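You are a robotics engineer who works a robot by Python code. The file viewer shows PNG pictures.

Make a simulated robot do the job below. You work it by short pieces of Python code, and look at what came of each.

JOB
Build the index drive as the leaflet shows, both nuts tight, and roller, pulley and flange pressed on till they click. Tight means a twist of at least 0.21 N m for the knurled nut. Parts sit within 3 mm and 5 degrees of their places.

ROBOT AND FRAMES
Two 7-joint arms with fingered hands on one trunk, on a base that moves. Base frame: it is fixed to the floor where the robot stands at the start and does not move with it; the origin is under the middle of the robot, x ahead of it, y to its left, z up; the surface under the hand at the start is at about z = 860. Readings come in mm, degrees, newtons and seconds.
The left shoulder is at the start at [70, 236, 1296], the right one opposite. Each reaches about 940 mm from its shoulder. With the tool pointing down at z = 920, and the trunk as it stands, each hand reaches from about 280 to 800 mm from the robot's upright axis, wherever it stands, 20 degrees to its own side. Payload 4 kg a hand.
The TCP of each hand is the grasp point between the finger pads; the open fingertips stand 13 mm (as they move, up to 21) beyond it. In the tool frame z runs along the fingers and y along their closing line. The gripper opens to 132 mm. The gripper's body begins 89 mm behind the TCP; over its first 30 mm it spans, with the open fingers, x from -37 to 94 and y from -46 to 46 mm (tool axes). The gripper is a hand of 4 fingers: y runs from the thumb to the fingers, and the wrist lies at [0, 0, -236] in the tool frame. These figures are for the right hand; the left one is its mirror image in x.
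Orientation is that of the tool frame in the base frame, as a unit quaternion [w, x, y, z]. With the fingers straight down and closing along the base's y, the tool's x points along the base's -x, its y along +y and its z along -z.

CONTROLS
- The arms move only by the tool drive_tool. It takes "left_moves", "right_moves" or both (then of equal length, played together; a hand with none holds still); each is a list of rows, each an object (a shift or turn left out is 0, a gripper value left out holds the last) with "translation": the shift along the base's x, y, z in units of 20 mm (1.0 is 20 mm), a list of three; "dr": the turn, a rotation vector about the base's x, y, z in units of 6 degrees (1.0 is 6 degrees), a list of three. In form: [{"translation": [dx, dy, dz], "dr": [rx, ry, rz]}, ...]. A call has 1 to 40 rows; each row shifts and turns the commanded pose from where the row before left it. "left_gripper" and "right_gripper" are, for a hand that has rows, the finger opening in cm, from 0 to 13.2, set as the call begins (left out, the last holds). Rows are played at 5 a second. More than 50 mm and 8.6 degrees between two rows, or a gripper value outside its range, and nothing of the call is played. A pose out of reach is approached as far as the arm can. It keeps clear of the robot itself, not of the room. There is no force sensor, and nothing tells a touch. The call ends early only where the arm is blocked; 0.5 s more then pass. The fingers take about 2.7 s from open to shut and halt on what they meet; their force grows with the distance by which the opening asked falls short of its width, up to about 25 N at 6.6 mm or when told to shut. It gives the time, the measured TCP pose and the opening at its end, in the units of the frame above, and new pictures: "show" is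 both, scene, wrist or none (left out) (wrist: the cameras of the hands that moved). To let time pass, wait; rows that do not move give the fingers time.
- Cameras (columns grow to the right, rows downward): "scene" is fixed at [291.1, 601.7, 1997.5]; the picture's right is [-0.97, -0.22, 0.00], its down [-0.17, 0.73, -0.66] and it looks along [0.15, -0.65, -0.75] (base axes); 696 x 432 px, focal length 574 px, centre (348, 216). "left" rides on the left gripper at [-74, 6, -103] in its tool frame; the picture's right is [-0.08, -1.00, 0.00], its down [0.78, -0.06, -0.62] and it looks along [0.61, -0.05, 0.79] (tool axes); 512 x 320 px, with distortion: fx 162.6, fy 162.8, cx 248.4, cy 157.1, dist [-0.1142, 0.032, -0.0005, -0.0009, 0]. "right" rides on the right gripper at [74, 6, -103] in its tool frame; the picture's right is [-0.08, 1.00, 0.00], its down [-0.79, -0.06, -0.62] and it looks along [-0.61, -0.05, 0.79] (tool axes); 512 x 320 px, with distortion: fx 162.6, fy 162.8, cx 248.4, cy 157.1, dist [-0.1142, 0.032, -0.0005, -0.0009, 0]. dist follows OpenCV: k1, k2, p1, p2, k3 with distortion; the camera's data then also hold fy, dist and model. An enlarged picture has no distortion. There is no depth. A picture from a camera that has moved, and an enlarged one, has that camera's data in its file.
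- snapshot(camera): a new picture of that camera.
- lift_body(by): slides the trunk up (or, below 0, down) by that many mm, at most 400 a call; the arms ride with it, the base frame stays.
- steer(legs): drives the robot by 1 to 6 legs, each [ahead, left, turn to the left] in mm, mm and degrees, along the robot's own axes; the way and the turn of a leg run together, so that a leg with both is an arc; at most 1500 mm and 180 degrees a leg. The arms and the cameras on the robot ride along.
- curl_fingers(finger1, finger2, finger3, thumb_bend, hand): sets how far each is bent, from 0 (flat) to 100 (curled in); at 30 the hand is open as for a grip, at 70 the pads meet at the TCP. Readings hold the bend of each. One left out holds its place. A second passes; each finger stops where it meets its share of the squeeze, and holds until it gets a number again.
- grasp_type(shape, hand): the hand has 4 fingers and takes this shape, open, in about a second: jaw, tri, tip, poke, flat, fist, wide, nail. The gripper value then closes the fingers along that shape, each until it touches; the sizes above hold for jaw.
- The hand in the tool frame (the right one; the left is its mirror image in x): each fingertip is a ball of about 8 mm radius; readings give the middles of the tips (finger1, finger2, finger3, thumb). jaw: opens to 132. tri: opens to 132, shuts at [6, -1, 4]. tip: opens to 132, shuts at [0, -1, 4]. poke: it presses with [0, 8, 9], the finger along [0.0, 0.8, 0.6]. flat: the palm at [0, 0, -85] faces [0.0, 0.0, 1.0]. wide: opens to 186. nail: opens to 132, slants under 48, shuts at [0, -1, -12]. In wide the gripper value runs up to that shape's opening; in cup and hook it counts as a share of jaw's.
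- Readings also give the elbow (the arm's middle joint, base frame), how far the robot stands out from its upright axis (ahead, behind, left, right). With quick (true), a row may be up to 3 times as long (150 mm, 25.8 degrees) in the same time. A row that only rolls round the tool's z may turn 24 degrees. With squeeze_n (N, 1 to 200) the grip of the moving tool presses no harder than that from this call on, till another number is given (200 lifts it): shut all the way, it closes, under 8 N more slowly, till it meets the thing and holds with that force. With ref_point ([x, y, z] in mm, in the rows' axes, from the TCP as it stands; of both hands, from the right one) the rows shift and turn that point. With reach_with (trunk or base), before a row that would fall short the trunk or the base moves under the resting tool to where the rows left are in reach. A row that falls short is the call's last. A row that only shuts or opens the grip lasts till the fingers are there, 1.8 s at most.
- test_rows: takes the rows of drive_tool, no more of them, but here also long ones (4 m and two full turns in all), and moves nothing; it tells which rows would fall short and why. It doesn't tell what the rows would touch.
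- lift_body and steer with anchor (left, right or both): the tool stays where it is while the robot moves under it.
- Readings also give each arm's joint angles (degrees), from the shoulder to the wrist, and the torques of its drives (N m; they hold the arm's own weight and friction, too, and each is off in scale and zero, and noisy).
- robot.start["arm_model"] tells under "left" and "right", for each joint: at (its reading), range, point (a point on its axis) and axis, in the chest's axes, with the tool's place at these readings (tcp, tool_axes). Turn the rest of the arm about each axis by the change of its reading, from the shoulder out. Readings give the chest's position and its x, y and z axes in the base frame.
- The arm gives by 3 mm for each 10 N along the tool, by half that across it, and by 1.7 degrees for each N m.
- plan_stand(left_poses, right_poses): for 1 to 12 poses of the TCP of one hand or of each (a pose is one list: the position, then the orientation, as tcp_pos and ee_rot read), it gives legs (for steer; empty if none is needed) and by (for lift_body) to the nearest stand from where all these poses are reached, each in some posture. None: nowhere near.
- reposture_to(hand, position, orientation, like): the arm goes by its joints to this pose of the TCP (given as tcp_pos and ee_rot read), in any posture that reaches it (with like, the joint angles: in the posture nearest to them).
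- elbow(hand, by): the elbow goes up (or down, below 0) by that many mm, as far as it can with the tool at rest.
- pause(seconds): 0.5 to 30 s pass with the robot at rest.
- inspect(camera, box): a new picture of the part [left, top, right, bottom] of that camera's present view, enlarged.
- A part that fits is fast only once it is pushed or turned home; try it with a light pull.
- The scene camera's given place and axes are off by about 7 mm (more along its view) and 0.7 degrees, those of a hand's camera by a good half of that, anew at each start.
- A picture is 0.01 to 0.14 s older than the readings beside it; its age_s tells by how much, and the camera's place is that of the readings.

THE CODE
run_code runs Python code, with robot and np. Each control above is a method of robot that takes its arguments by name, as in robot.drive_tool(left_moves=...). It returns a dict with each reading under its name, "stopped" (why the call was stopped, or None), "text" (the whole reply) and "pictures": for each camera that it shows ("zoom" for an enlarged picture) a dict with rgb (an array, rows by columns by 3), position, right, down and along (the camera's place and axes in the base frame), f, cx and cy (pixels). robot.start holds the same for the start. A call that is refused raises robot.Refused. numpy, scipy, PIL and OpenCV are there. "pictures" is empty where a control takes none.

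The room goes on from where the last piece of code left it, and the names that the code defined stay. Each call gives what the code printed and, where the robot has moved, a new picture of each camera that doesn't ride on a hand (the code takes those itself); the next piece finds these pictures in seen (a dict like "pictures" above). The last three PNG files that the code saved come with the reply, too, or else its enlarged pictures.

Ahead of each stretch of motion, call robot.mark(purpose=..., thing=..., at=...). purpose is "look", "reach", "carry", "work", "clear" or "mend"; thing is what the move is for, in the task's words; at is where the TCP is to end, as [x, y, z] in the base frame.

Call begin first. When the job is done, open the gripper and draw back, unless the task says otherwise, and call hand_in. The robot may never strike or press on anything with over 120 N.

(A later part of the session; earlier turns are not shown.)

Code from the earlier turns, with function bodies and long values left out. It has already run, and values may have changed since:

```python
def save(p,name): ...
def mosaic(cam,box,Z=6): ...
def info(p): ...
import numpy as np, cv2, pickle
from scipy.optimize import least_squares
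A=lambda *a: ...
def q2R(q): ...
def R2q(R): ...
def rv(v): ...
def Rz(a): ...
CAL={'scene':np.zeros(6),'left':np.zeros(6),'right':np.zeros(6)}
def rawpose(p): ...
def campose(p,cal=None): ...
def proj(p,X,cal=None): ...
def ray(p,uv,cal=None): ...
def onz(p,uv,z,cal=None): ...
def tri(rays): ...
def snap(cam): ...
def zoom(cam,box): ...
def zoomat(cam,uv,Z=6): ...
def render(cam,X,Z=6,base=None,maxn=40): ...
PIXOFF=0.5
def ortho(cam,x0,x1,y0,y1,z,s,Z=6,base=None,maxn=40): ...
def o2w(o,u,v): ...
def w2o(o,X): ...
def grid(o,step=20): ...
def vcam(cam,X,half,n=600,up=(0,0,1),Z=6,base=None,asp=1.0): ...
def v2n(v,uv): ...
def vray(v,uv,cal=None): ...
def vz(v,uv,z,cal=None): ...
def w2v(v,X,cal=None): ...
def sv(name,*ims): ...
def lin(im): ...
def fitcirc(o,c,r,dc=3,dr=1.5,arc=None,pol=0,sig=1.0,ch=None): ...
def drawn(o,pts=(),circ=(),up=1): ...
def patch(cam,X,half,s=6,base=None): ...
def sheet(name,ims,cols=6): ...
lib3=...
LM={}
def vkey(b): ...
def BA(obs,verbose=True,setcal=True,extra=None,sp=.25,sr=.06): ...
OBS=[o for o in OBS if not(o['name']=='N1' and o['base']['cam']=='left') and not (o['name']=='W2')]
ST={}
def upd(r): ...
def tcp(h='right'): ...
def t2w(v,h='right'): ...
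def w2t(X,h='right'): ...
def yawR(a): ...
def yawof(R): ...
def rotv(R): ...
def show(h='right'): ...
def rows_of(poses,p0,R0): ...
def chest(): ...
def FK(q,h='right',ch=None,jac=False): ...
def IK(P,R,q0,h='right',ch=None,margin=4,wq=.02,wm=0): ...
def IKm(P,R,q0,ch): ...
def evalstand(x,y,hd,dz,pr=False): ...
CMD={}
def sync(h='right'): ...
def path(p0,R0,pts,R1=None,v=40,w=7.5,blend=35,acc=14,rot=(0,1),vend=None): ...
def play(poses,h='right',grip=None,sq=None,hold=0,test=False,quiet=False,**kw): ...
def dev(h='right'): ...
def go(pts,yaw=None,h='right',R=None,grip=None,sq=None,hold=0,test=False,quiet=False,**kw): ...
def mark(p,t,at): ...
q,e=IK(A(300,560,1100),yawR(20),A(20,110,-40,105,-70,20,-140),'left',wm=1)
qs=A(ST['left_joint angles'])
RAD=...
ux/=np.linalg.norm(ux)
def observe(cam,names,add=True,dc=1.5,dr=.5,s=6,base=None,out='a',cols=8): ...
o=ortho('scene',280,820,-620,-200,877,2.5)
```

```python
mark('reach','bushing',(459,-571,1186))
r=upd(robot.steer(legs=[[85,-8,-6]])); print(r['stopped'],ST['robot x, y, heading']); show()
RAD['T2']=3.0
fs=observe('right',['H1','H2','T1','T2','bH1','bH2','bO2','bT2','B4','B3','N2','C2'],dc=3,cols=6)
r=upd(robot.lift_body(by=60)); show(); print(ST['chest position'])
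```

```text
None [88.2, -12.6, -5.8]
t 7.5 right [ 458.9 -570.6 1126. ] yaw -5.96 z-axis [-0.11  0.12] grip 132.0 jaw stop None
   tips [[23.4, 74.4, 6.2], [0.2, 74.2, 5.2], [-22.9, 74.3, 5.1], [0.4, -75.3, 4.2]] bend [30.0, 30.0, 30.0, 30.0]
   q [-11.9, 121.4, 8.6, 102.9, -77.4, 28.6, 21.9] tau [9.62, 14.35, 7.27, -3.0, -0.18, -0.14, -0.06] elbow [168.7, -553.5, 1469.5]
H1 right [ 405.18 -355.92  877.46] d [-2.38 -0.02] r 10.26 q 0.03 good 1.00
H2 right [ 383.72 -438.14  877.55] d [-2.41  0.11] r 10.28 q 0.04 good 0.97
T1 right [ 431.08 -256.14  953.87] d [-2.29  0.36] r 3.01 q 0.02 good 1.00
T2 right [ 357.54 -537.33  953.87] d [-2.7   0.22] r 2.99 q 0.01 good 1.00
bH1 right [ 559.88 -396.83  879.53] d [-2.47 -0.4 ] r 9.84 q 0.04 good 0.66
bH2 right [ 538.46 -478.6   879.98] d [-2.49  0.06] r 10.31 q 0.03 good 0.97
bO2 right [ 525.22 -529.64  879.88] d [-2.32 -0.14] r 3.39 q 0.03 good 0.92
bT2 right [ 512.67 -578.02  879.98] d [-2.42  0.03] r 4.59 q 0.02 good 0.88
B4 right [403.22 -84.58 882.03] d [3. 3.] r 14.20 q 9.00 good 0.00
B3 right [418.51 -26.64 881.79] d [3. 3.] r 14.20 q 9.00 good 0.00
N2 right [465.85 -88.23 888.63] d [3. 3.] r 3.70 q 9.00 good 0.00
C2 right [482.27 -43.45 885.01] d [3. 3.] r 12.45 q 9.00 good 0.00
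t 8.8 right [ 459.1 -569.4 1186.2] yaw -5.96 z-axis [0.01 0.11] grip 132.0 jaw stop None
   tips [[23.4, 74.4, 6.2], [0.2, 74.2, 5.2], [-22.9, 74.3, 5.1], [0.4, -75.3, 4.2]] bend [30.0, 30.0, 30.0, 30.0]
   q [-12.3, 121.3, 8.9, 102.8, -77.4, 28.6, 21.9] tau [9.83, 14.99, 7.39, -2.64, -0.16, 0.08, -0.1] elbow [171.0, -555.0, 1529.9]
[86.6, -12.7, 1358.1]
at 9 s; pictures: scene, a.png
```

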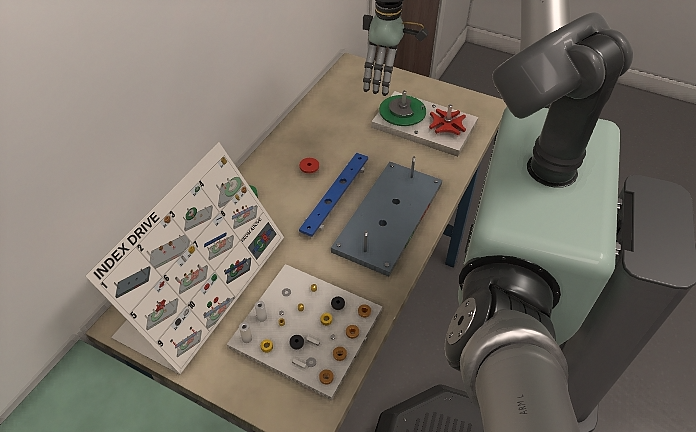

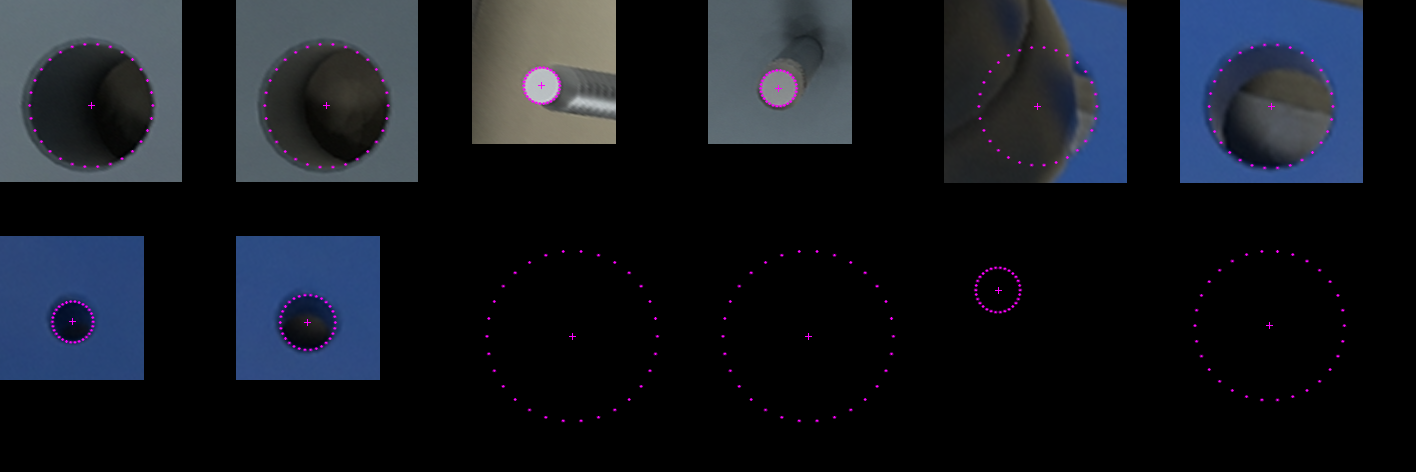

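```python
OBS=[o for o in OBS if o['q']<1 and not(o['name']=='bH1' and o['good']<.7)]
for o in OBS:
    if o['base']['cam']=='left' or (o['base']['cam']=='right' and abs(o['base']['position'][1]+510.7)<.2): o['old']=True
lib3=lib3.replace("(pv[:-1]/A(sp,sp,sp,sr,sr,sr)).ravel()","(pv[:-1]/psg).ravel()").replace("    def res(x):\n        cal=x[:18]","    oldk={vkey(o['base']) for o in obs if o.get('old')}; psg=np.array([[3,3,3,.2,.2,.2] if k in oldk else [sp]*3+[sr]*3 for k in keys])\n    def res(x):\n        cal=x[:18]")
open('lib3.py','w').write(lib3); _LM=dict(LM); exec(lib3); LM.update(_LM)
fs=observe('right',['H1','H2','T1','T2','bH2','bO2','bT2'],dc=3,cols=7)
oW=ortho('scene',190,540,-920,-660,890,3.5); grid(oW).save('b.png')
oWr=ortho('right',300,540,-920,-660,890,3.5); grid(oWr).save('c.png')
```

```text
H1 right [ 405.05 -354.82  877.46] d [-2.5   1.08] r 10.22 q 0.03 good 1.00
H2 right [ 383.73 -437.13  877.55] d [-2.39  1.13] r 10.25 q 0.04 good 0.94
T1 right [ 431.07 -255.28  953.87] d [-2.3   1.22] r 3.01 q 0.03 good 1.00
T2 right [ 357.71 -536.34  953.87] d [-2.53  1.2 ] r 2.99 q 0.01 good 1.00
bH2 right [ 538.19 -477.55  879.98] d [-2.76  1.11] r 10.29 q 0.02 good 0.94
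bO2 right [ 525.   -528.17  879.88] d [-2.54  1.34] r 3.35 q 0.03 good 0.77
bT2 right [ 512.43 -576.85  879.98] d [-2.66  1.2 ] r 4.58 q 0.02 good 0.89
at 9 s; pictures: a.png, b.png, c.png
```

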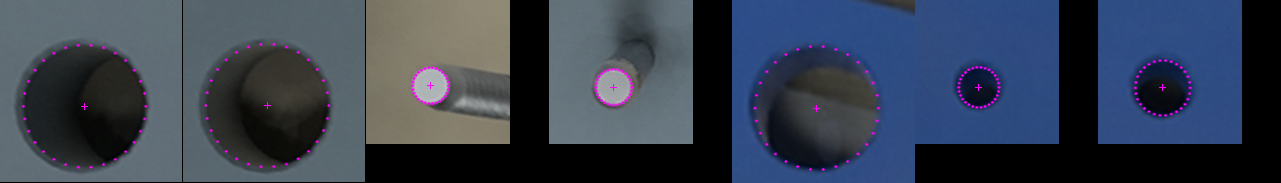

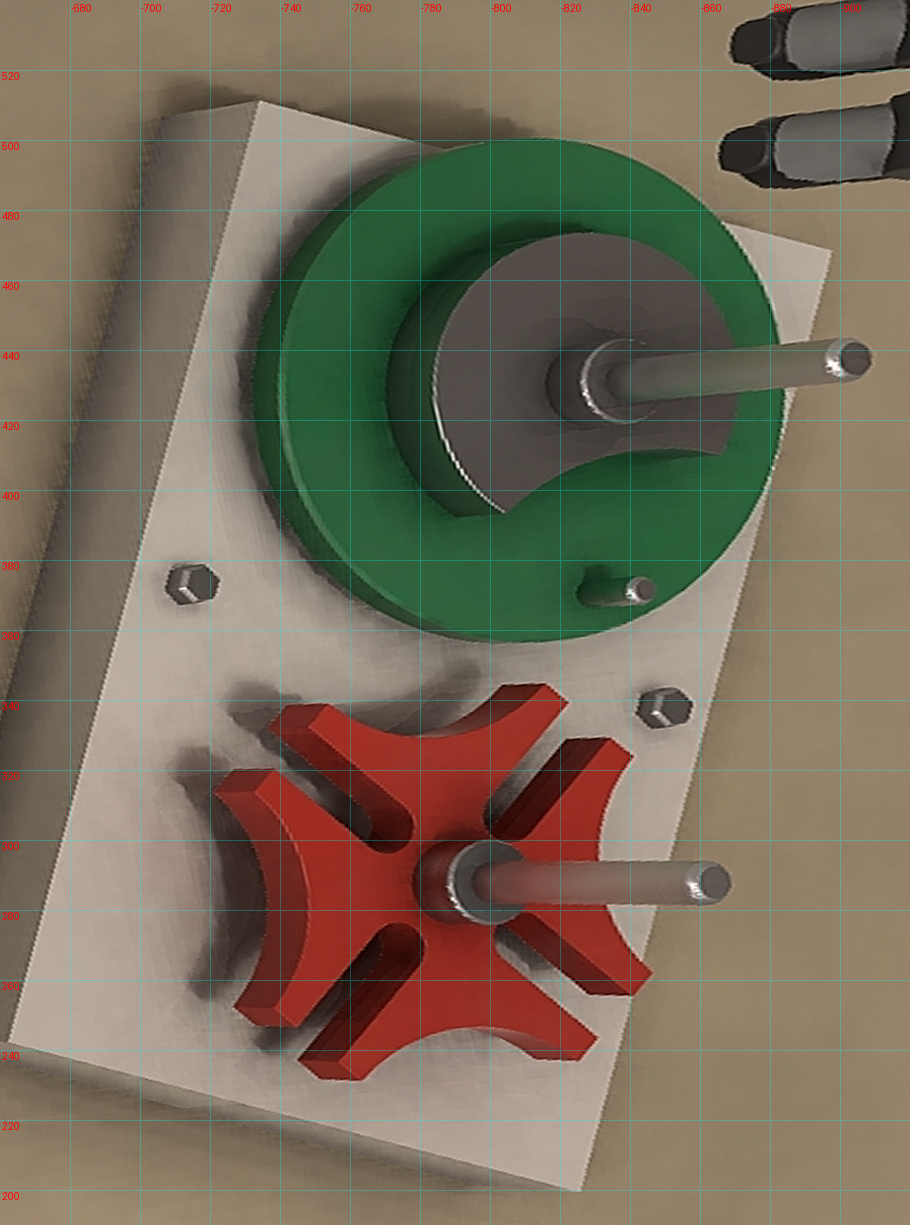

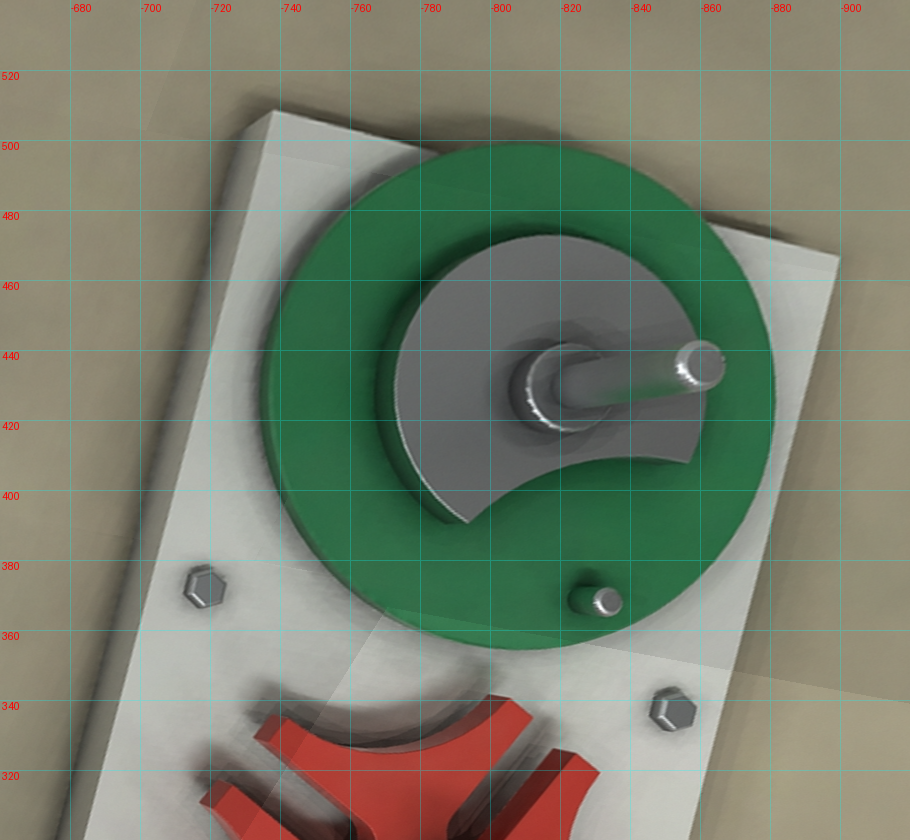

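```python
YAW=75.4
for n,(x,y,z,r) in {'Gtop':(432,-815,960,4.9),'Gpin':(371,-822,908,3),'Gdisc':(428,-807,893,72)}.items(): pass
# shaft top and pin of the crank, seen from two cameras
for n,uvs,uvr in [('Gtop',(850,358),(701,366)),('Gpin',(641,590),(608,602))]:
    fa=fitcirc(oW,o2w(oW,*uvs),5 if n=='Gtop' else 3,dc=1,dr=.8); fb=fitcirc(oWr,o2w(oWr,*uvr),5.5 if n=='Gtop' else 3.2,dc=1,dr=.8)
    X,e=tri([vray(oW,fa['uv']),vray(oWr,fb['uv'])]); LM[n]=X; print(n,X,e,fa['k']*(1997-X[2]),fb['k']*(1290-X[2]))
tgt=LM['B4']+[-2,0,110]
q,e=IK(tgt,yawR(YAW),A(109,10,-119,131,-59,-2,35),wm=1); print(q,e)
qs=A(ST['right_joint angles'])
for t in np.linspace(0,1,7):
    P,R,pts=FK(qs+(q-qs)*t); print(P,R[:,2],pts[3])
```

```text
Gtop [ 426.95 -807.16  961.27] [0.9942623407718294, 0.994262340771711] 4.28267643082205 4.877372965755803
Gpin [ 369.59 -822.43  905.86] [0.9655152688722276, 0.9655152688721428] 3.635126143253278 3.997024477945343
[ 107.33   10.79 -118.41  130.94  -59.99   -2.55   33.75] 0.00334293135731227
[ 455.29 -566.81 1189.5 ] [-0. -0. -1.] [ 166.44 -550.87 1533.36]
[ 424.05 -538.61 1095.6 ] [ 0.08  0.23 -0.97] [ 113.3  -591.6  1433.99]
[ 451.56 -409.64 1023.35] [ 0.1   0.47 -0.88] [ 138.53 -598.47 1326.73]
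[ 479.44 -235.71 1012.89] [ 0.01  0.61 -0.79] [ 228.79 -570.84 1261.87]
[ 456.97  -89.39 1029.97] [-0.12  0.58 -0.8 ] [ 342.02 -511.4  1268.15]
[ 406.05  -32.39 1020.68] [-0.16  0.36 -0.92] [ 429.34 -426.13 1340.98]
[398.22 -87.57 992.03] [-0. -0. -1.] [ 457.34 -323.88 1448.13]
at 9 s; pictures: none, as the robot has not moved
```

```python
tgt=A(400,-120,1110)
q,e=IK(tgt,yawR(YAW),A(125,14,-115,131,-59,12,35),wm=1); print(q,e)
print(min(FK(qs+(q-qs)*t)[0][2] for t in np.linspace(0,1,15)))
mark('reach','bushing',tgt)
r=upd(robot.grasp_type(shape='tip',hand='right')); show()
r=upd(robot.reposture_to(hand='right',position=tgt.tolist(),orientation=R2q(yawR(YAW)),like=q.tolist())); CMD['right']=(tgt,yawR(YAW)); show(); print(dev())
b=snap('right'); sv('b',cv2.resize(b['rgb'],None,fx=2,fy=2))
fs=observe('right',['B1','B2','B3','B4','C1','C2','N1','N2','W1','T1'],dc=5,cols=5)
```

```text
[ 126.49   21.4  -112.1   138.83  -59.55   16.74   33.93] 0.009096268608482444
1092.869743144668
t 9.7 right [ 458.1 -569.  1186.2] yaw -5.96 z-axis [0.01 0.11] grip 132.1 tip stop None
   tips [[23.7, 100.7, -9.6], [0.2, 74.2, 5.2], [-23.0, 100.1, -9.9], [-0.6, -76.4, 4.0]] bend [4.0, 30.0, 4.0, 25.0]
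   q [-12.2, 121.4, 8.9, 102.8, -77.4, 28.6, 21.9] tau [9.61, 14.16, 8.19, -3.08, 0.0, 0.01, 0.01] elbow [171.0, -555.0, 1529.9]
t 16.1 right [ 399.4 -120.6 1110.9] yaw 75.46 z-axis [-0.07  0.09] grip 132.0 tip stop None
   tips [[22.5, 101.5, -10.7], [0.2, 74.2, 5.2], [-23.1, 101.6, -10.9], [-0.6, -76.4, 4.0]] bend [1.0, 30.0, 1.0, 30.0]
   q [124.7, 22.1, -109.4, 139.4, -62.0, 16.7, 34.5] tau [13.2, 0.14, 7.12, -1.78, -0.05, 0.09, 0.07] elbow [393.6, -385.7, 1538.5]
[-0.6  -0.6   0.9   0.09  0.07  0.06]
B1 right [450.76  90.12 881.8 ] d [4.86 3.75] r 14.66 q 0.02 good 0.82
B2 right [435.69  31.98 881.61] d [5.01 3.76] r 14.70 q 0.02 good 0.87
B3 right [420.29 -26.39 881.79] d [4.78 3.24] r 14.69 q 0.02 good 0.89
B4 right [404.96 -84.41 882.03] d [4.74 3.17] r 14.70 q 0.03 good 0.89
C1 right [593.42  49.91 885.09] d [5.01 3.52] r 12.74 q 0.03 good 0.77
C2 right [483.95 -43.3  885.01] d [4.69 3.15] r 12.77 q 0.03 good 0.82
N1 right [532.02  28.09 888.6 ] d [5.02 3.09] r 4.08 q 0.02 good 1.00
N2 right [467.72 -88.05 888.63] d [4.86 3.18] r 4.21 q 0.03 good 1.00
W1 right [490.65  63.11 875.02] d [4.68 3.67] r 10.75 q 0.02 good 0.67
T1 right [ 437.6  -252.24  953.87] d [4.23 4.26] r 3.24 q 0.09 good 0.66
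at 16 s; pictures: scene, b.png, a.png
```

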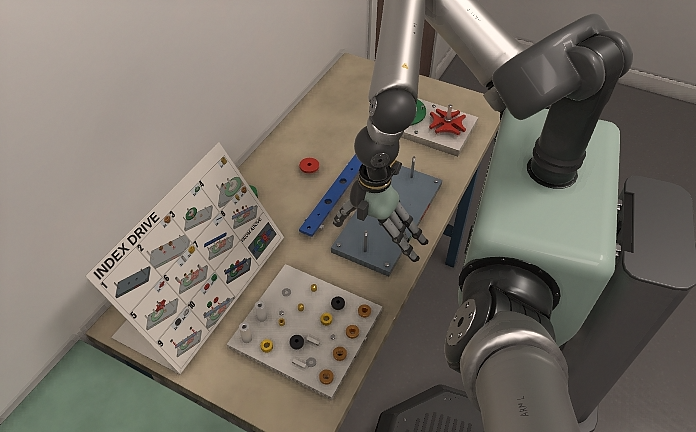

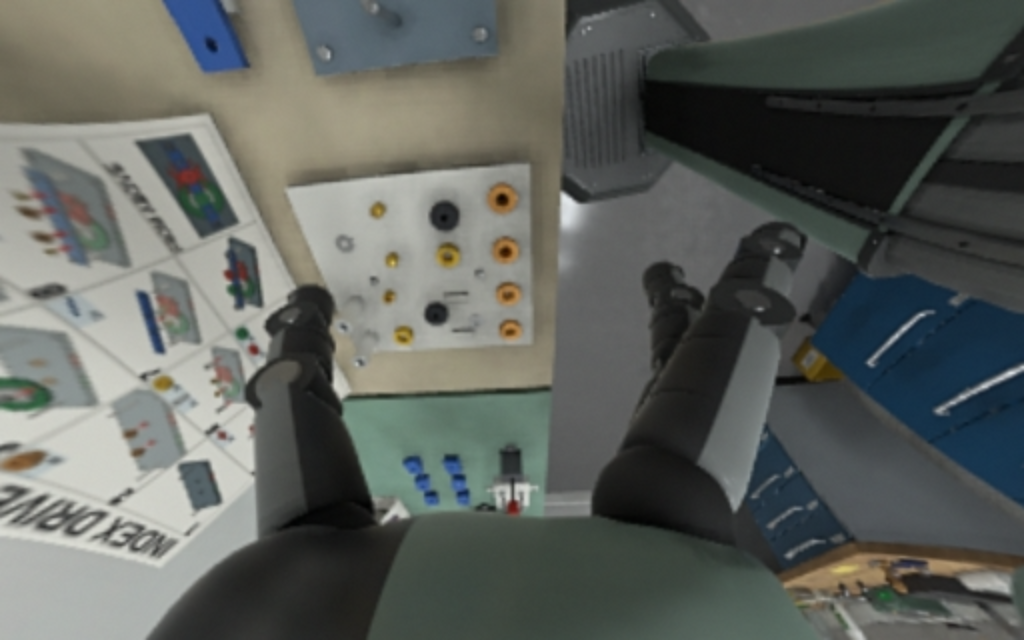

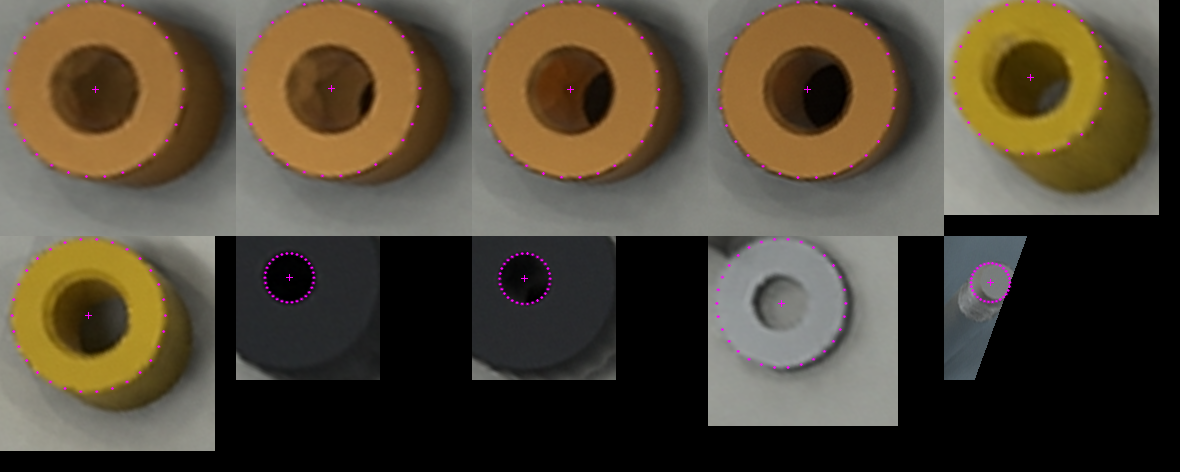

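```python
OBS=[o for o in OBS if vkey(o['base'])!=vkey(b)]
old=dict(LM)
for n in ['B1','B2','B3','B4','C1','C2','N1','N2','W1','W2']: LM[n]=LM[n]+[4.8,3.3,0]
fs=observe('right',['B1','B2','B3','B4','C1','C2','N1','N2','W1'],dc=1,cols=5)
LM.update(old)
BA(OBS,verbose=2,sp=.5,sr=.08)
```

```text
B1 right [450.76  90.16 881.8 ] d [0.06 0.49] r 14.68 q 0.03 good 0.75
B2 right [435.68  32.02 881.61] d [0.2 0.5] r 14.73 q 0.02 good 0.88
B3 right [420.38 -26.3  881.79] d [0.07 0.04] r 14.69 q 0.02 good 0.85
B4 right [405.29 -84.48 882.03] d [ 0.27 -0.2 ] r 14.69 q 0.04 good 0.86
C1 right [593.26  49.76 885.09] d [0.05 0.07] r 12.74 q 0.02 good 0.87
C2 right [483.99 -43.39 885.01] d [-0.07 -0.23] r 12.76 q 0.02 good 0.83
N1 right [532.01  28.08 888.6 ] d [ 0.21 -0.22] r 4.06 q 0.02 good 1.00
N2 right [467.64 -88.26 888.63] d [-0.01 -0.33] r 4.21 q 0.03 good 0.95
W1 right [490.52  62.96 875.02] d [-0.25  0.22] r 10.71 q 0.04 good 0.78
scene [-2.17  2.88  1.28 -0.26  0.51  0.01] +- [3.78 2.93 5.86 0.1  0.15 0.19]
left [-0.95 -0.27 -0.93  0.12 -0.04 -0.07] +- [2.36 2.46 2.89 0.22 0.2  0.21]
right [ 5.95 -0.33 -1.32  0.21 -0.12  0.16] +- [1.3  1.94 2.43 0.16 0.15 0.16]
('left', np.float64(558.8), np.float64(-20.5), np.float64(1322.0)) [-0.95 -0.27 -0.52  0.04 -0.01 -0.02]
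('right', np.float64(356.1), np.float64(-510.7), np.float64(1230.6)) [ 0.19 -0.7  -0.83  0.08  0.01  0.01]
('right', np.float64(375.4), np.float64(-190.7), np.float64(1212.8)) [ 0.1  -0.02 -0.18  0.02 -0.01  0.01]
('right', np.float64(385.0), np.float64(-557.4), np.float64(1231.2)) [ 0.31 -0.07  0.25  0.01  0.04  0.02]
('right', np.float64(385.0), np.float64(-556.2), np.float64(1290.2)) [-0.25  0.09 -0.06 -0.03 -0.04 -0.02]
B1 [445.71  89.62 883.66] +- [2.07 2.54 3.44] r 14.61 e [0.05 0.03 0.06]
B2 [430.48  31.76 883.65] +- [1.9  2.26 3.45] r 14.64 e [0.08 0.13 0.13]
B3 [415.23 -25.94 883.65] +- [1.73 1.99 3.48] r 14.62 e [0.07 0.09 0.03]
B4 [399.94 -83.68 883.82] +- [1.57 1.72 3.51] r 14.56 e [0.05 0.1  0.06 0.14]
C1 [587.69  49.48 886.4 ] +- [2.5  2.56 3.43] r 12.84 e [0.01 0.03 0.01]
C2 [478.67 -42.91 886.46] +- [1.92 2.   3.46] r 12.85 e [0.07 0.05 0.07]
H1 [ 406.56 -350.81  878.91] +- [1.31 1.   3.61] r 10.19 e [0.06 0.06 0.06 0.06 0.06]
H2 [ 384.99 -432.72  878.97] +- [1.24 0.97 3.66] r 10.22 e [0.01 0.02 0.   0.03 0.03]
N1 [526.57  27.97 890.12] +- [2.22 2.37 3.42] r 4.17 e [0.02 0.03]
N2 [462.26 -87.51 890.14] +- [1.78 1.8  3.47] r 4.15 e [0.08 0.16 0.16 0.09]
T1 [ 432.63 -251.96  955.29] +- [1.41 1.19 3.32] r 2.99 e [0.06 0.05 0.03 0.03 0.08]
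T2 [ 358.83 -531.47  955.45] +- [1.2  1.13 3.45] r 2.97 e [0.04 0.05 0.02]
W1 [485.51  62.7  876.66] +- [2.15 2.47 3.46] r 10.67 e [0.05 0.12 0.18]
W2 [587.07 -95.04 876.66] +- [2.29 2.02 3.51] r 4.24 e [0.04 0.09 0.1 ]
bH1 [ 560.6  -391.65  880.91] +- [2.   1.4  3.58] r 10.23 e [0.05 0.07 0.05]
bH2 [ 539.03 -473.42  881.17] +- [1.93 1.4  3.62] r 10.26 e [0.09 0.09 0.02 0.05 0.09]
bO1 [ 573.97 -341.01  880.89] +- [2.06 1.45 3.55] r 3.18 e [0.1  0.04 0.04]
bO2 [ 525.61 -524.06  881.14] +- [1.91 1.47 3.66] r 3.34 e [0.07 0.02 0.03 0.13 0.17]
bT2 [ 512.99 -572.36  881.15] +- [1.91 1.58 3.71] r 4.57 e [0.05 0.07 0.05]
at 16 s; pictures: a.png
```

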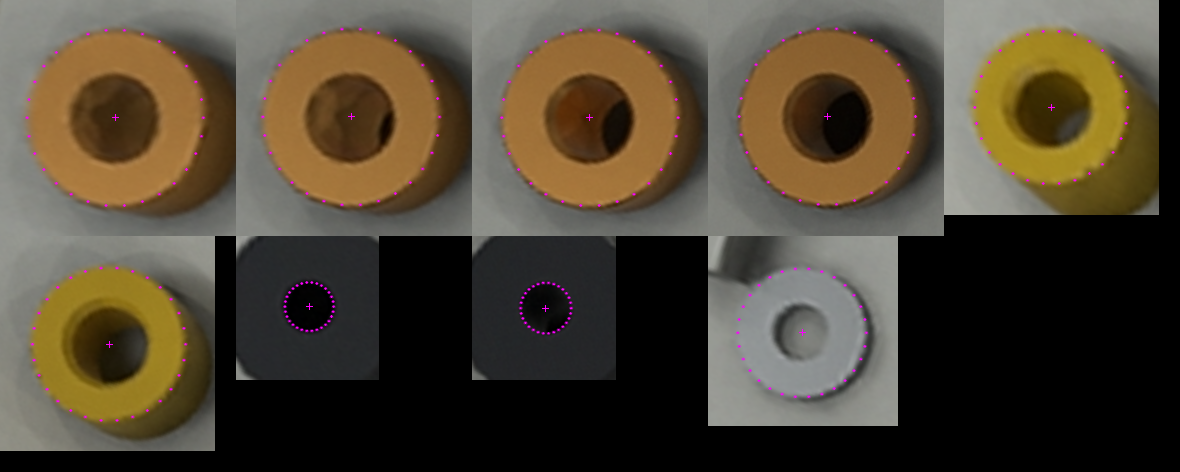

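```python
def tipviews(half=16,n=480):
    b=snap('right'); out=[]
    for i in (3,1):
        X=t2w(ST['right_fingertips'][i]); v=vcam('right',X,half,n,up=t2w([-1,0,0])-t2w([0,0,0]),base=b); v['tip']=A(ST['right_fingertips'][i]); v['tcp']=tcp(); out.append(v)
    return out
def ballring(v,X,r):
    Rm=np.stack([v['r'],v['dn'],np.cross(v['r'],v['dn'])],1); return (X,r,Rm)
TV=[tipviews()]
B=LM['B4']; mark('reach','bushing',B+[0,0,45])
go([B+[0,-8,110],B+[0,0,45]],grip=44,v=30,hold=2)
TV.append(tipviews())
sheet('b',[drawn(v,pts=[v['X']],circ=[ballring(v,v['X'],8)]) for t in TV for v in t],4)
fs=observe('right',['B1','B2','B3','B4','C2','N2','W1'],dc=2.5,cols=7)
vs=vcam('scene',tcp()[0]+[0,0,-5],70,800); vr=vcam('right',tcp()[0]+[0,0,-5],50,800)
tips=[t2w(t) for t in ST['right_fingertips']]
sv('c',drawn(vs,pts=tips),drawn(vr,pts=tips))
```

```text
t 19.3 right [399.7 -83.7 930.3] yaw 75.46 z-axis [-0.07  0.09] grip 43.0 tip stop None
   tips [[23.4, 102.5, -12.4], [-0.1, 29.3, 5.7], [-23.6, 102.3, -12.4], [-0.3, -32.3, 5.1]] bend [1.0, 57.0, 1.0, 57.0]
   q [100.4, 6.9, -125.0, 125.5, -56.0, -10.0, 30.7] tau [15.24, -0.03, 6.49, 1.42, -0.01, 0.14, -0.13] elbow [468.2, -306.9, 1401.3]
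   dev [-0.24 -0.02  1.48  0.09  0.07  0.06]
B1 right [444.97  89.92 883.66] d [-0.74  0.3 ] r 14.43 q 0.02 good 0.87
B2 right [429.77  32.21 883.65] d [-0.71  0.45] r 14.48 q 0.02 good 0.90
B3 right [414.32 -25.89 883.65] d [-0.9   0.04] r 14.50 q 0.03 good 0.87
B4 right [399.02 -84.1  883.82] d [-0.92 -0.42] r 14.56 q 0.04 good 0.89
C2 right [477.95 -43.29 886.46] d [-0.72 -0.39] r 12.99 q 0.06 good 0.62
N2 right [461.6  -87.91 890.14] d [-0.66 -0.4 ] r 4.30 q 0.01 good 1.00
W1 right [485.15  63.12 876.66] d [-0.35  0.43] r 10.93 q 0.05 good 0.85
at 19 s; pictures: scene, b.png, a.png, c.png
```

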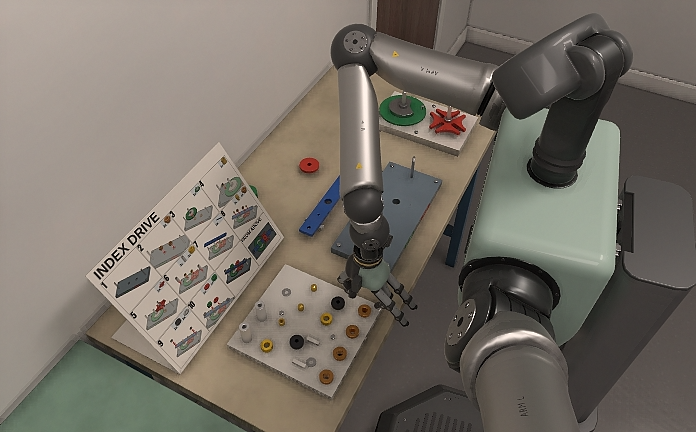

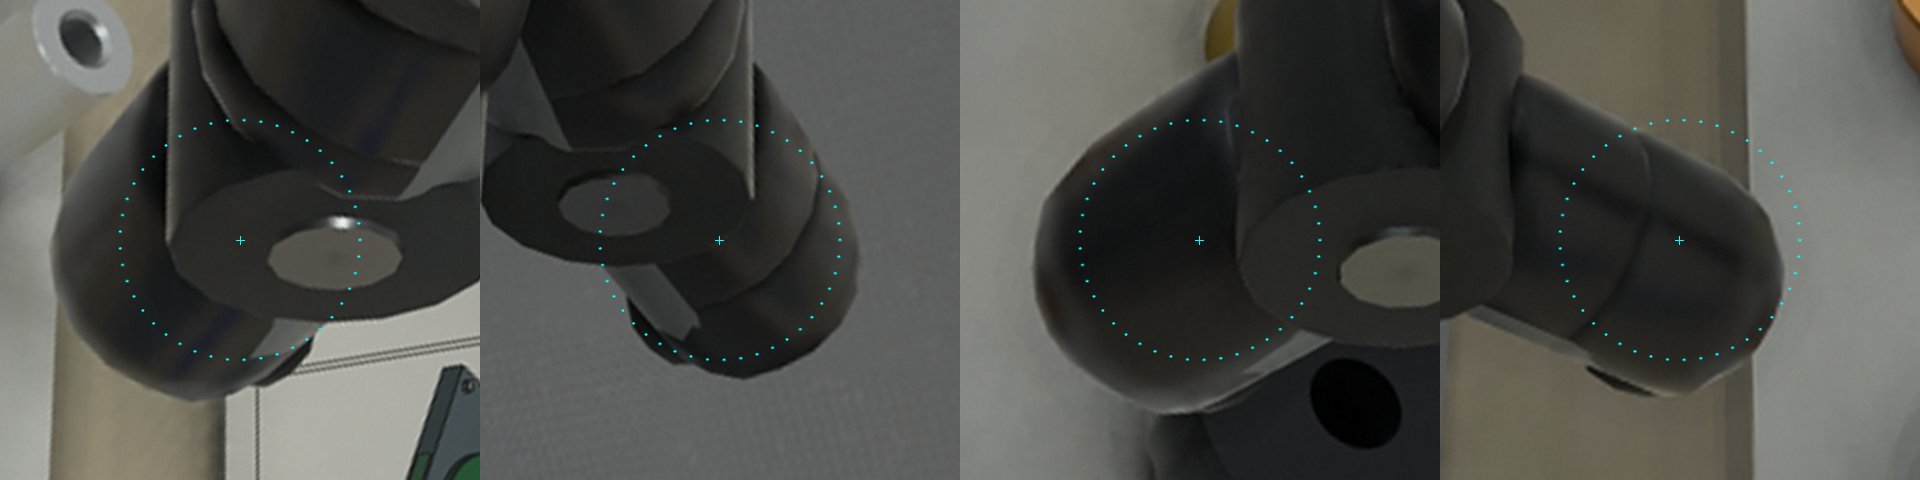

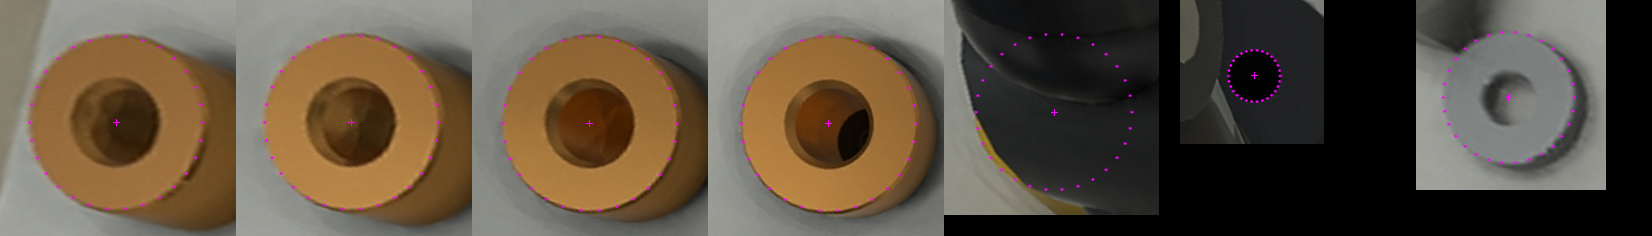

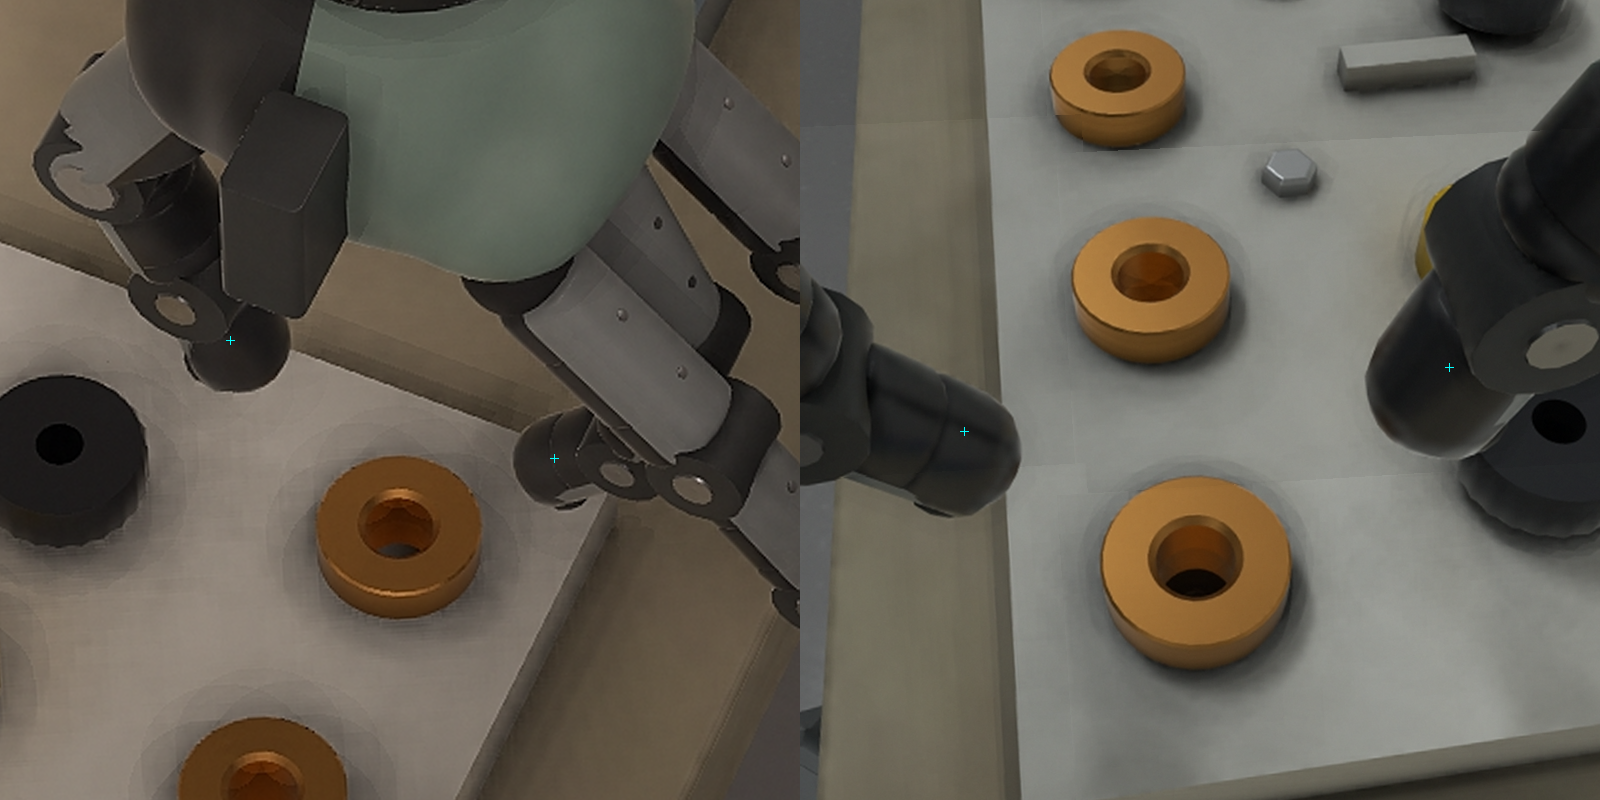

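```python
OBS=[o for o in OBS if not(o['name']=='C2' and o['good']<.7)]
b=snap('right'); uv=proj(b,LM['B3'])
for d in [(0,0),(20,0),(-20,0),(0,10),(0,-10),(0,0)]:
    p=zoomat('right',uv+d)
    s=8; X0=LM['B3']; xs=X0[0]+20-(np.arange(320)+.5)/s; ys=X0[1]+20-(np.arange(320)+.5)/s
    X=np.stack(np.broadcast_arrays(xs[:,None],ys[None,:],np.array(X0[2])),-1); m=(proj(p,X)-PIXOFF).astype(np.float32)
    o=dict(rgb=cv2.remap(p['rgb'],m[...,0],m[...,1],cv2.INTER_CUBIC),x1=X0[0]+20,y1=X0[1]+20,z=X0[2],s=s,base=b,cal=CAL['right'])
    f=fitcirc(o,X0,14.5,dc=1.5,dr=.5); print(d,f['P'],round(f['r'],2),p['f'],p['cx'],p['cy'],p['position'],p['along'])
```

```text
(0, 0) [414.23 -25.96 883.65] 14.49 963.3 263.3 87.8 [ 375.2 -155.6 1033.8] [ 0.2   0.59 -0.79]
(20, 0) [414.36 -25.87 883.65] 14.52 955.7 141.7 87.9 [ 375.2 -155.6 1033.8] [ 0.2   0.59 -0.79]
(-20, 0) [414.37 -25.86 883.65] 14.52 955.7 384.7 87.9 [ 375.2 -155.6 1033.8] [ 0.2   0.59 -0.79]
(0, 10) [414.36 -26.   883.65] 14.47 959.8 263.3 27.7 [ 375.2 -155.6 1033.8] [ 0.2   0.59 -0.79]
(0, -10) [414.26 -25.92 883.65] 14.49 966.8 263.3 148.3 [ 375.2 -155.6 1033.8] [ 0.2   0.59 -0.79]
(0, 0) [414.23 -25.96 883.65] 14.48 963.3 263.3 87.8 [ 375.2 -155.6 1033.8] [ 0.2   0.59 -0.79]
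at 19 s; pictures: 234_zoom.png, 235_zoom.png, 236_zoom.png
```

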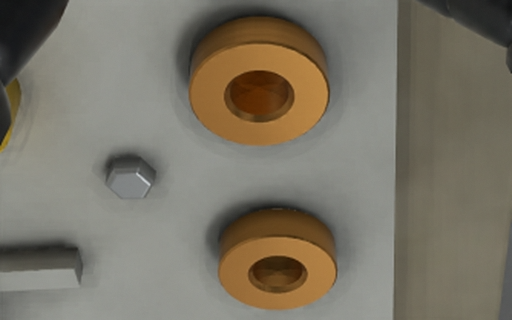

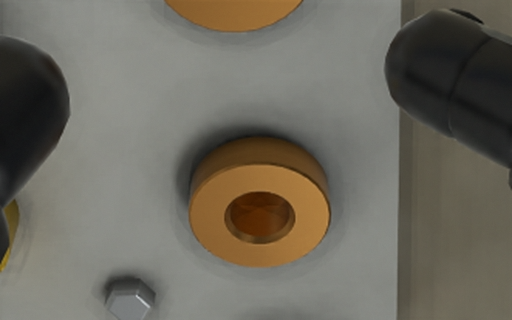

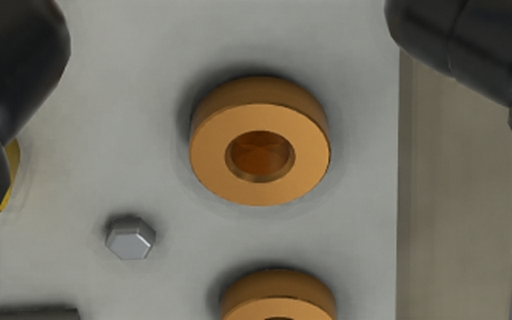

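```python
lib7=r'''
def fitpx(v,uv,r,dc,dr,arc=None,pol=0,sig=1.2,ch=None):
    """circle in a view, in pixels; arc in degrees, 0 = up, 90 = left"""
    s=8.; o=dict(rgb=v['rgb'],x1=0.,y1=0.,z=0.,s=s,base=v['base'],cal=v['cal'])
    f=fitcirc(o,(-uv[1]/s,-uv[0]/s),r/s,dc/s,dr/s,arc,pol,sig,ch); v.setdefault('fits',[]).append(o['fits'][-1])
    return dict(uv=f['uv'],r=f['r']*s,n=v2n(v,f['uv']),q=f['q']*s,base=v['base'])
'''
open('lib7.py','w').write(lib7); exec(lib7)
TIPOBS=[]
spec=[(TV[0][0],(200,250),150,(45,190)),(TV[0][1],(255,255),120,(165,300)),(TV[1][0],(225,262),150,(40,195)),(TV[1][1],(222,272),120,(170,320))]
for v,uv,r_,arc in spec:
    f=fitpx(v,uv,r_,12,10,arc,pol=1); print(f['uv'],f['r']*v['k'],f['q'])
    P,R=v['tcp']; TIPOBS.append(dict(n=f['n'],base=v['base'],X=P+R@v['tip']))
for uv,r_,arc,i in [((238,341),52,(110,300),3),((558,460),44,(10,170),1)]:
    f=fitpx(vs,uv,r_,6,6,arc,pol=1); print(f['uv'],f['r']*vs['k'],f['q']); TIPOBS.append(dict(n=f['n'],base=vs['base'],X=t2w(ST['right_fingertips'][i])))
def extra(cal,X):
    out=[]
    for t in TIPOBS:
        sc=t['base']['cam']=='scene'; C,R=campose(t['base'],cal[0 if sc else 2]); out+=list(np.cross(R@t['n'],t['X']-C)/(1. if sc else .7))
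    # level: equal heights of like parts
    for a,b_ in [('B1','B4'),('H1','H2'),('T1','T2'),('C1','C2'),('W1','W2')]:
        if a in X and b_ in X: out.append((X[a][2]-X[b_][2])/.1)
    return out
BA(OBS,verbose=2,sp=.5,sr=.08,extra=extra); print(np.reshape(extra([CAL[c] for c in ('scene','left','right')],{}),(-1,3)))
sheet('b',[drawn(v,pts=[v['X']]) for t in TV for v in t]+[drawn(vs,pts=tips)[200:680,150:630]],5)
```

```text
[202.85 249.95] 9.887266033914502 0.534011135983576
[259.9  257.47] 7.889316381717453 0.5861998018173935
[213.82 264.5 ] 9.327703146444364 0.5955074150592594
[229.54 273.91] 7.537282734990312 0.5876558881832281
[239.03 341.11] 8.937067142677845 0.1736548398988731
[557.52 461.56] 7.644125468896808 0.34832405014581624
scene [-2.41  1.36 -2.42 -0.26  0.5   0.02] +- [2.09 2.11 2.08 0.09 0.09 0.08]
left [-1.11  0.34 -2.62  0.13 -0.04 -0.08] +- [2.16 2.19 2.47 0.2  0.18 0.18]
right [ 5.05  1.66 -2.82  0.22 -0.07  0.18] +- [0.41 0.41 0.6  0.09 0.1  0.08]
('left', np.float64(558.8), np.float64(-20.5), np.float64(1322.0)) [-1.11  0.34 -1.48  0.04 -0.01 -0.03]
('right', np.float64(356.1), np.float64(-510.7), np.float64(1230.6)) [ 0.37 -0.96 -0.98  0.05  0.    0.  ]
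('right', np.float64(375.2), np.float64(-155.6), np.float64(1033.8)) [-0.28  0.16  0.73  0.02 -0.01 -0.  ]
('right', np.float64(375.4), np.float64(-190.7), np.float64(1212.8)) [ 0.25 -0.1  -0.6   0.02  0.    0.02]
('right', np.float64(385.0), np.float64(-557.4), np.float64(1231.2)) [ 0.38 -0.1   0.29  0.01  0.04  0.02]
('right', np.float64(385.0), np.float64(-556.2), np.float64(1290.2)) [-0.24  0.12 -0.09 -0.04 -0.04 -0.02]
B1 [446.2   90.27 885.76] +- [0.64 0.69 0.77] r 14.54 e [0.03 0.03 0.08 0.05]
B2 [430.95  32.35 885.88] +- [0.57 0.61 0.77] r 14.57 e [0.1  0.2  0.11 0.06]
B3 [415.65 -25.44 885.79] +- [0.5  0.54 0.76] r 14.58 e [0.04 0.13 0.09 0.07]
B4 [400.38 -83.36 885.77] +- [0.45 0.48 0.76] r 14.61 e [0.04 0.13 0.05 0.19 0.03]
C1 [588.41  50.06 888.5 ] +- [0.71 0.74 0.77] r 12.83 e [0.02 0.01 0.05]
C2 [479.25 -42.48 888.51] +- [0.53 0.56 0.77] r 12.84 e [0.07 0.05 0.06]
H1 [ 407.06 -351.02  880.77] +- [0.47 0.43 0.81] r 10.21 e [0.06 0.05 0.07 0.06 0.06]
H2 [ 385.48 -433.1   880.77] +- [0.52 0.45 0.81] r 10.23 e [0.04 0.01 0.01 0.03 0.03]
N1 [527.21  28.51 892.2 ] +- [0.63 0.67 0.79] r 4.18 e [0.02 0.04]
N2 [462.84 -87.2  892.16] +- [0.49 0.51 0.75] r 4.2 e [0.06 0.2  0.14 0.07 0.05]
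T1 [ 433.14 -251.97  957.31] +- [0.42 0.44 0.73] r 3.0 e [0.09 0.06 0.02 0.05 0.08]
T2 [ 359.28 -532.12  957.31] +- [0.57 0.48 0.73] r 2.98 e [0.03 0.04 0.03]
W1 [486.11  63.31 878.8 ] +- [0.63 0.68 0.78] r 10.81 e [0.03 0.09 0.24 0.09]
W2 [587.82 -94.68 878.79] +- [0.6  0.64 0.78] r 4.24 e [0.05 0.09 0.07]
bH1 [ 561.38 -391.9   882.8 ] +- [0.61 0.56 0.85] r 10.24 e [0.07 0.07 0.05]
bH2 [ 539.79 -473.84  883.02] +- [0.65 0.56 0.88] r 10.28 e [0.09 0.09 0.02 0.05 0.1 ]
bO1 [ 574.77 -341.16  882.81] +- [0.59 0.56 0.84] r 3.19 e [0.12 0.06 0.05]
bO2 [ 526.35 -524.57  882.98] +- [0.69 0.59 0.91] r 3.35 e [0.08 0.03 0.03 0.14 0.17]
bT2 [ 513.71 -572.95  882.99] +- [0.73 0.63 0.97] r 4.57 e [0.04 0.07 0.05]
[[-0.45 -0.38 -0.6 ]
 [-0.16  1.09  0.93]
 [ 0.18 -0.19 -0.01]
 [ 0.45 -0.45 -0.31]
 [ 0.98 -0.56  0.49]
 [ 0.36 -0.09  0.08]]
at 19 s; pictures: none, as the robot has not moved
```

```python
lib8=r'''
OFF=np.zeros(3)
def locate(fs,zsig=.6,pr=True):
    """true TCP in the landmark map from fits of the hand camera; sets OFF = true - commanded"""
    global OFF
    fs=list(fs.values()) if isinstance(fs,dict) else fs
    p,R=tcp(); C,Rc=campose(fs[0]['base']); Rm=CMD['right'][1]
    def f(x):
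        Rr=rv(x[3:]); Cc=p+x[:3]+Rr@(C-p); out=[]
        for o in fs:
            v=LM[o['name']]-Cc; out+=list(np.cross(Rr@Rc@o['n'],v)/(.08+np.linalg.norm(v)*.0003))
        return np.r_[out,x[:2]/1.,x[2]/zsig,x[3:]/.12]
    s=least_squares(f,np.zeros(6),loss='soft_l1'); T=p+s.x[:3]; OFF=T-CMD['right'][0]; locate.T=T; locate.R=rv(s.x[3:])@R
    if pr: print('true',T,'corr',s.x,'OFF',OFF,'res',np.linalg.norm(s.fun[:-6].reshape(-1,3),axis=1))
    return T
def look2(X=None,hs=45,hr=35,n=700,name='c',pts=(),circ=()):
    X=tcp()[0]+[0,0,-8] if X is None else A(X)
    a=vcam('scene',X,hs,n); b=vcam('right',X,hr,n); sv(name,drawn(a,pts,circ),drawn(b,pts,circ)); return a,b
def shut(sq,n=1,quiet=False):
    return play([CMD['right']]*n,grip=0,sq=sq,quiet=quiet)
'''
open('lib8.py','w').write(lib8); exec(lib8)
locate([fs[k] for k in ['B1','B2','B3','B4','N2']])
Rw=yawR(YAW); B=LM['B4'].copy()
g=A(B[0],B[1],892.3)-Rw@A(0,-.8,0)
mark('reach','bushing',g)
go(g-OFF,v=14,acc=7)
va,vb=look2()
```

```text
true [400.18 -83.26 929.77] corr [ 0.48  0.44 -0.53 -0.02 -0.   -0.01] OFF [0.24 0.42 0.95] res [0.23 0.39 0.45 0.15 0.33]
t 20.7 right [399.6 -83.  891.4] yaw 75.46 z-axis [-0.07  0.09] grip 43.0 tip stop None
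   tips [[23.4, 102.5, -12.4], [-0.1, 29.3, 5.7], [-23.6, 102.3, -12.4], [-0.3, -32.3, 5.1]] bend [1.0, 57.0, 1.0, 57.0]
   q [96.5, 5.4, -128.6, 121.6, -53.3, -13.1, 28.0] tau [14.77, -0.17, 6.66, 1.99, -0.05, -0.07, -0.03] elbow [474.7, -298.0, 1375.0]
   dev [0.23 0.58 0.05 0.09 0.07 0.06]
at 21 s; pictures: scene, c.png
```

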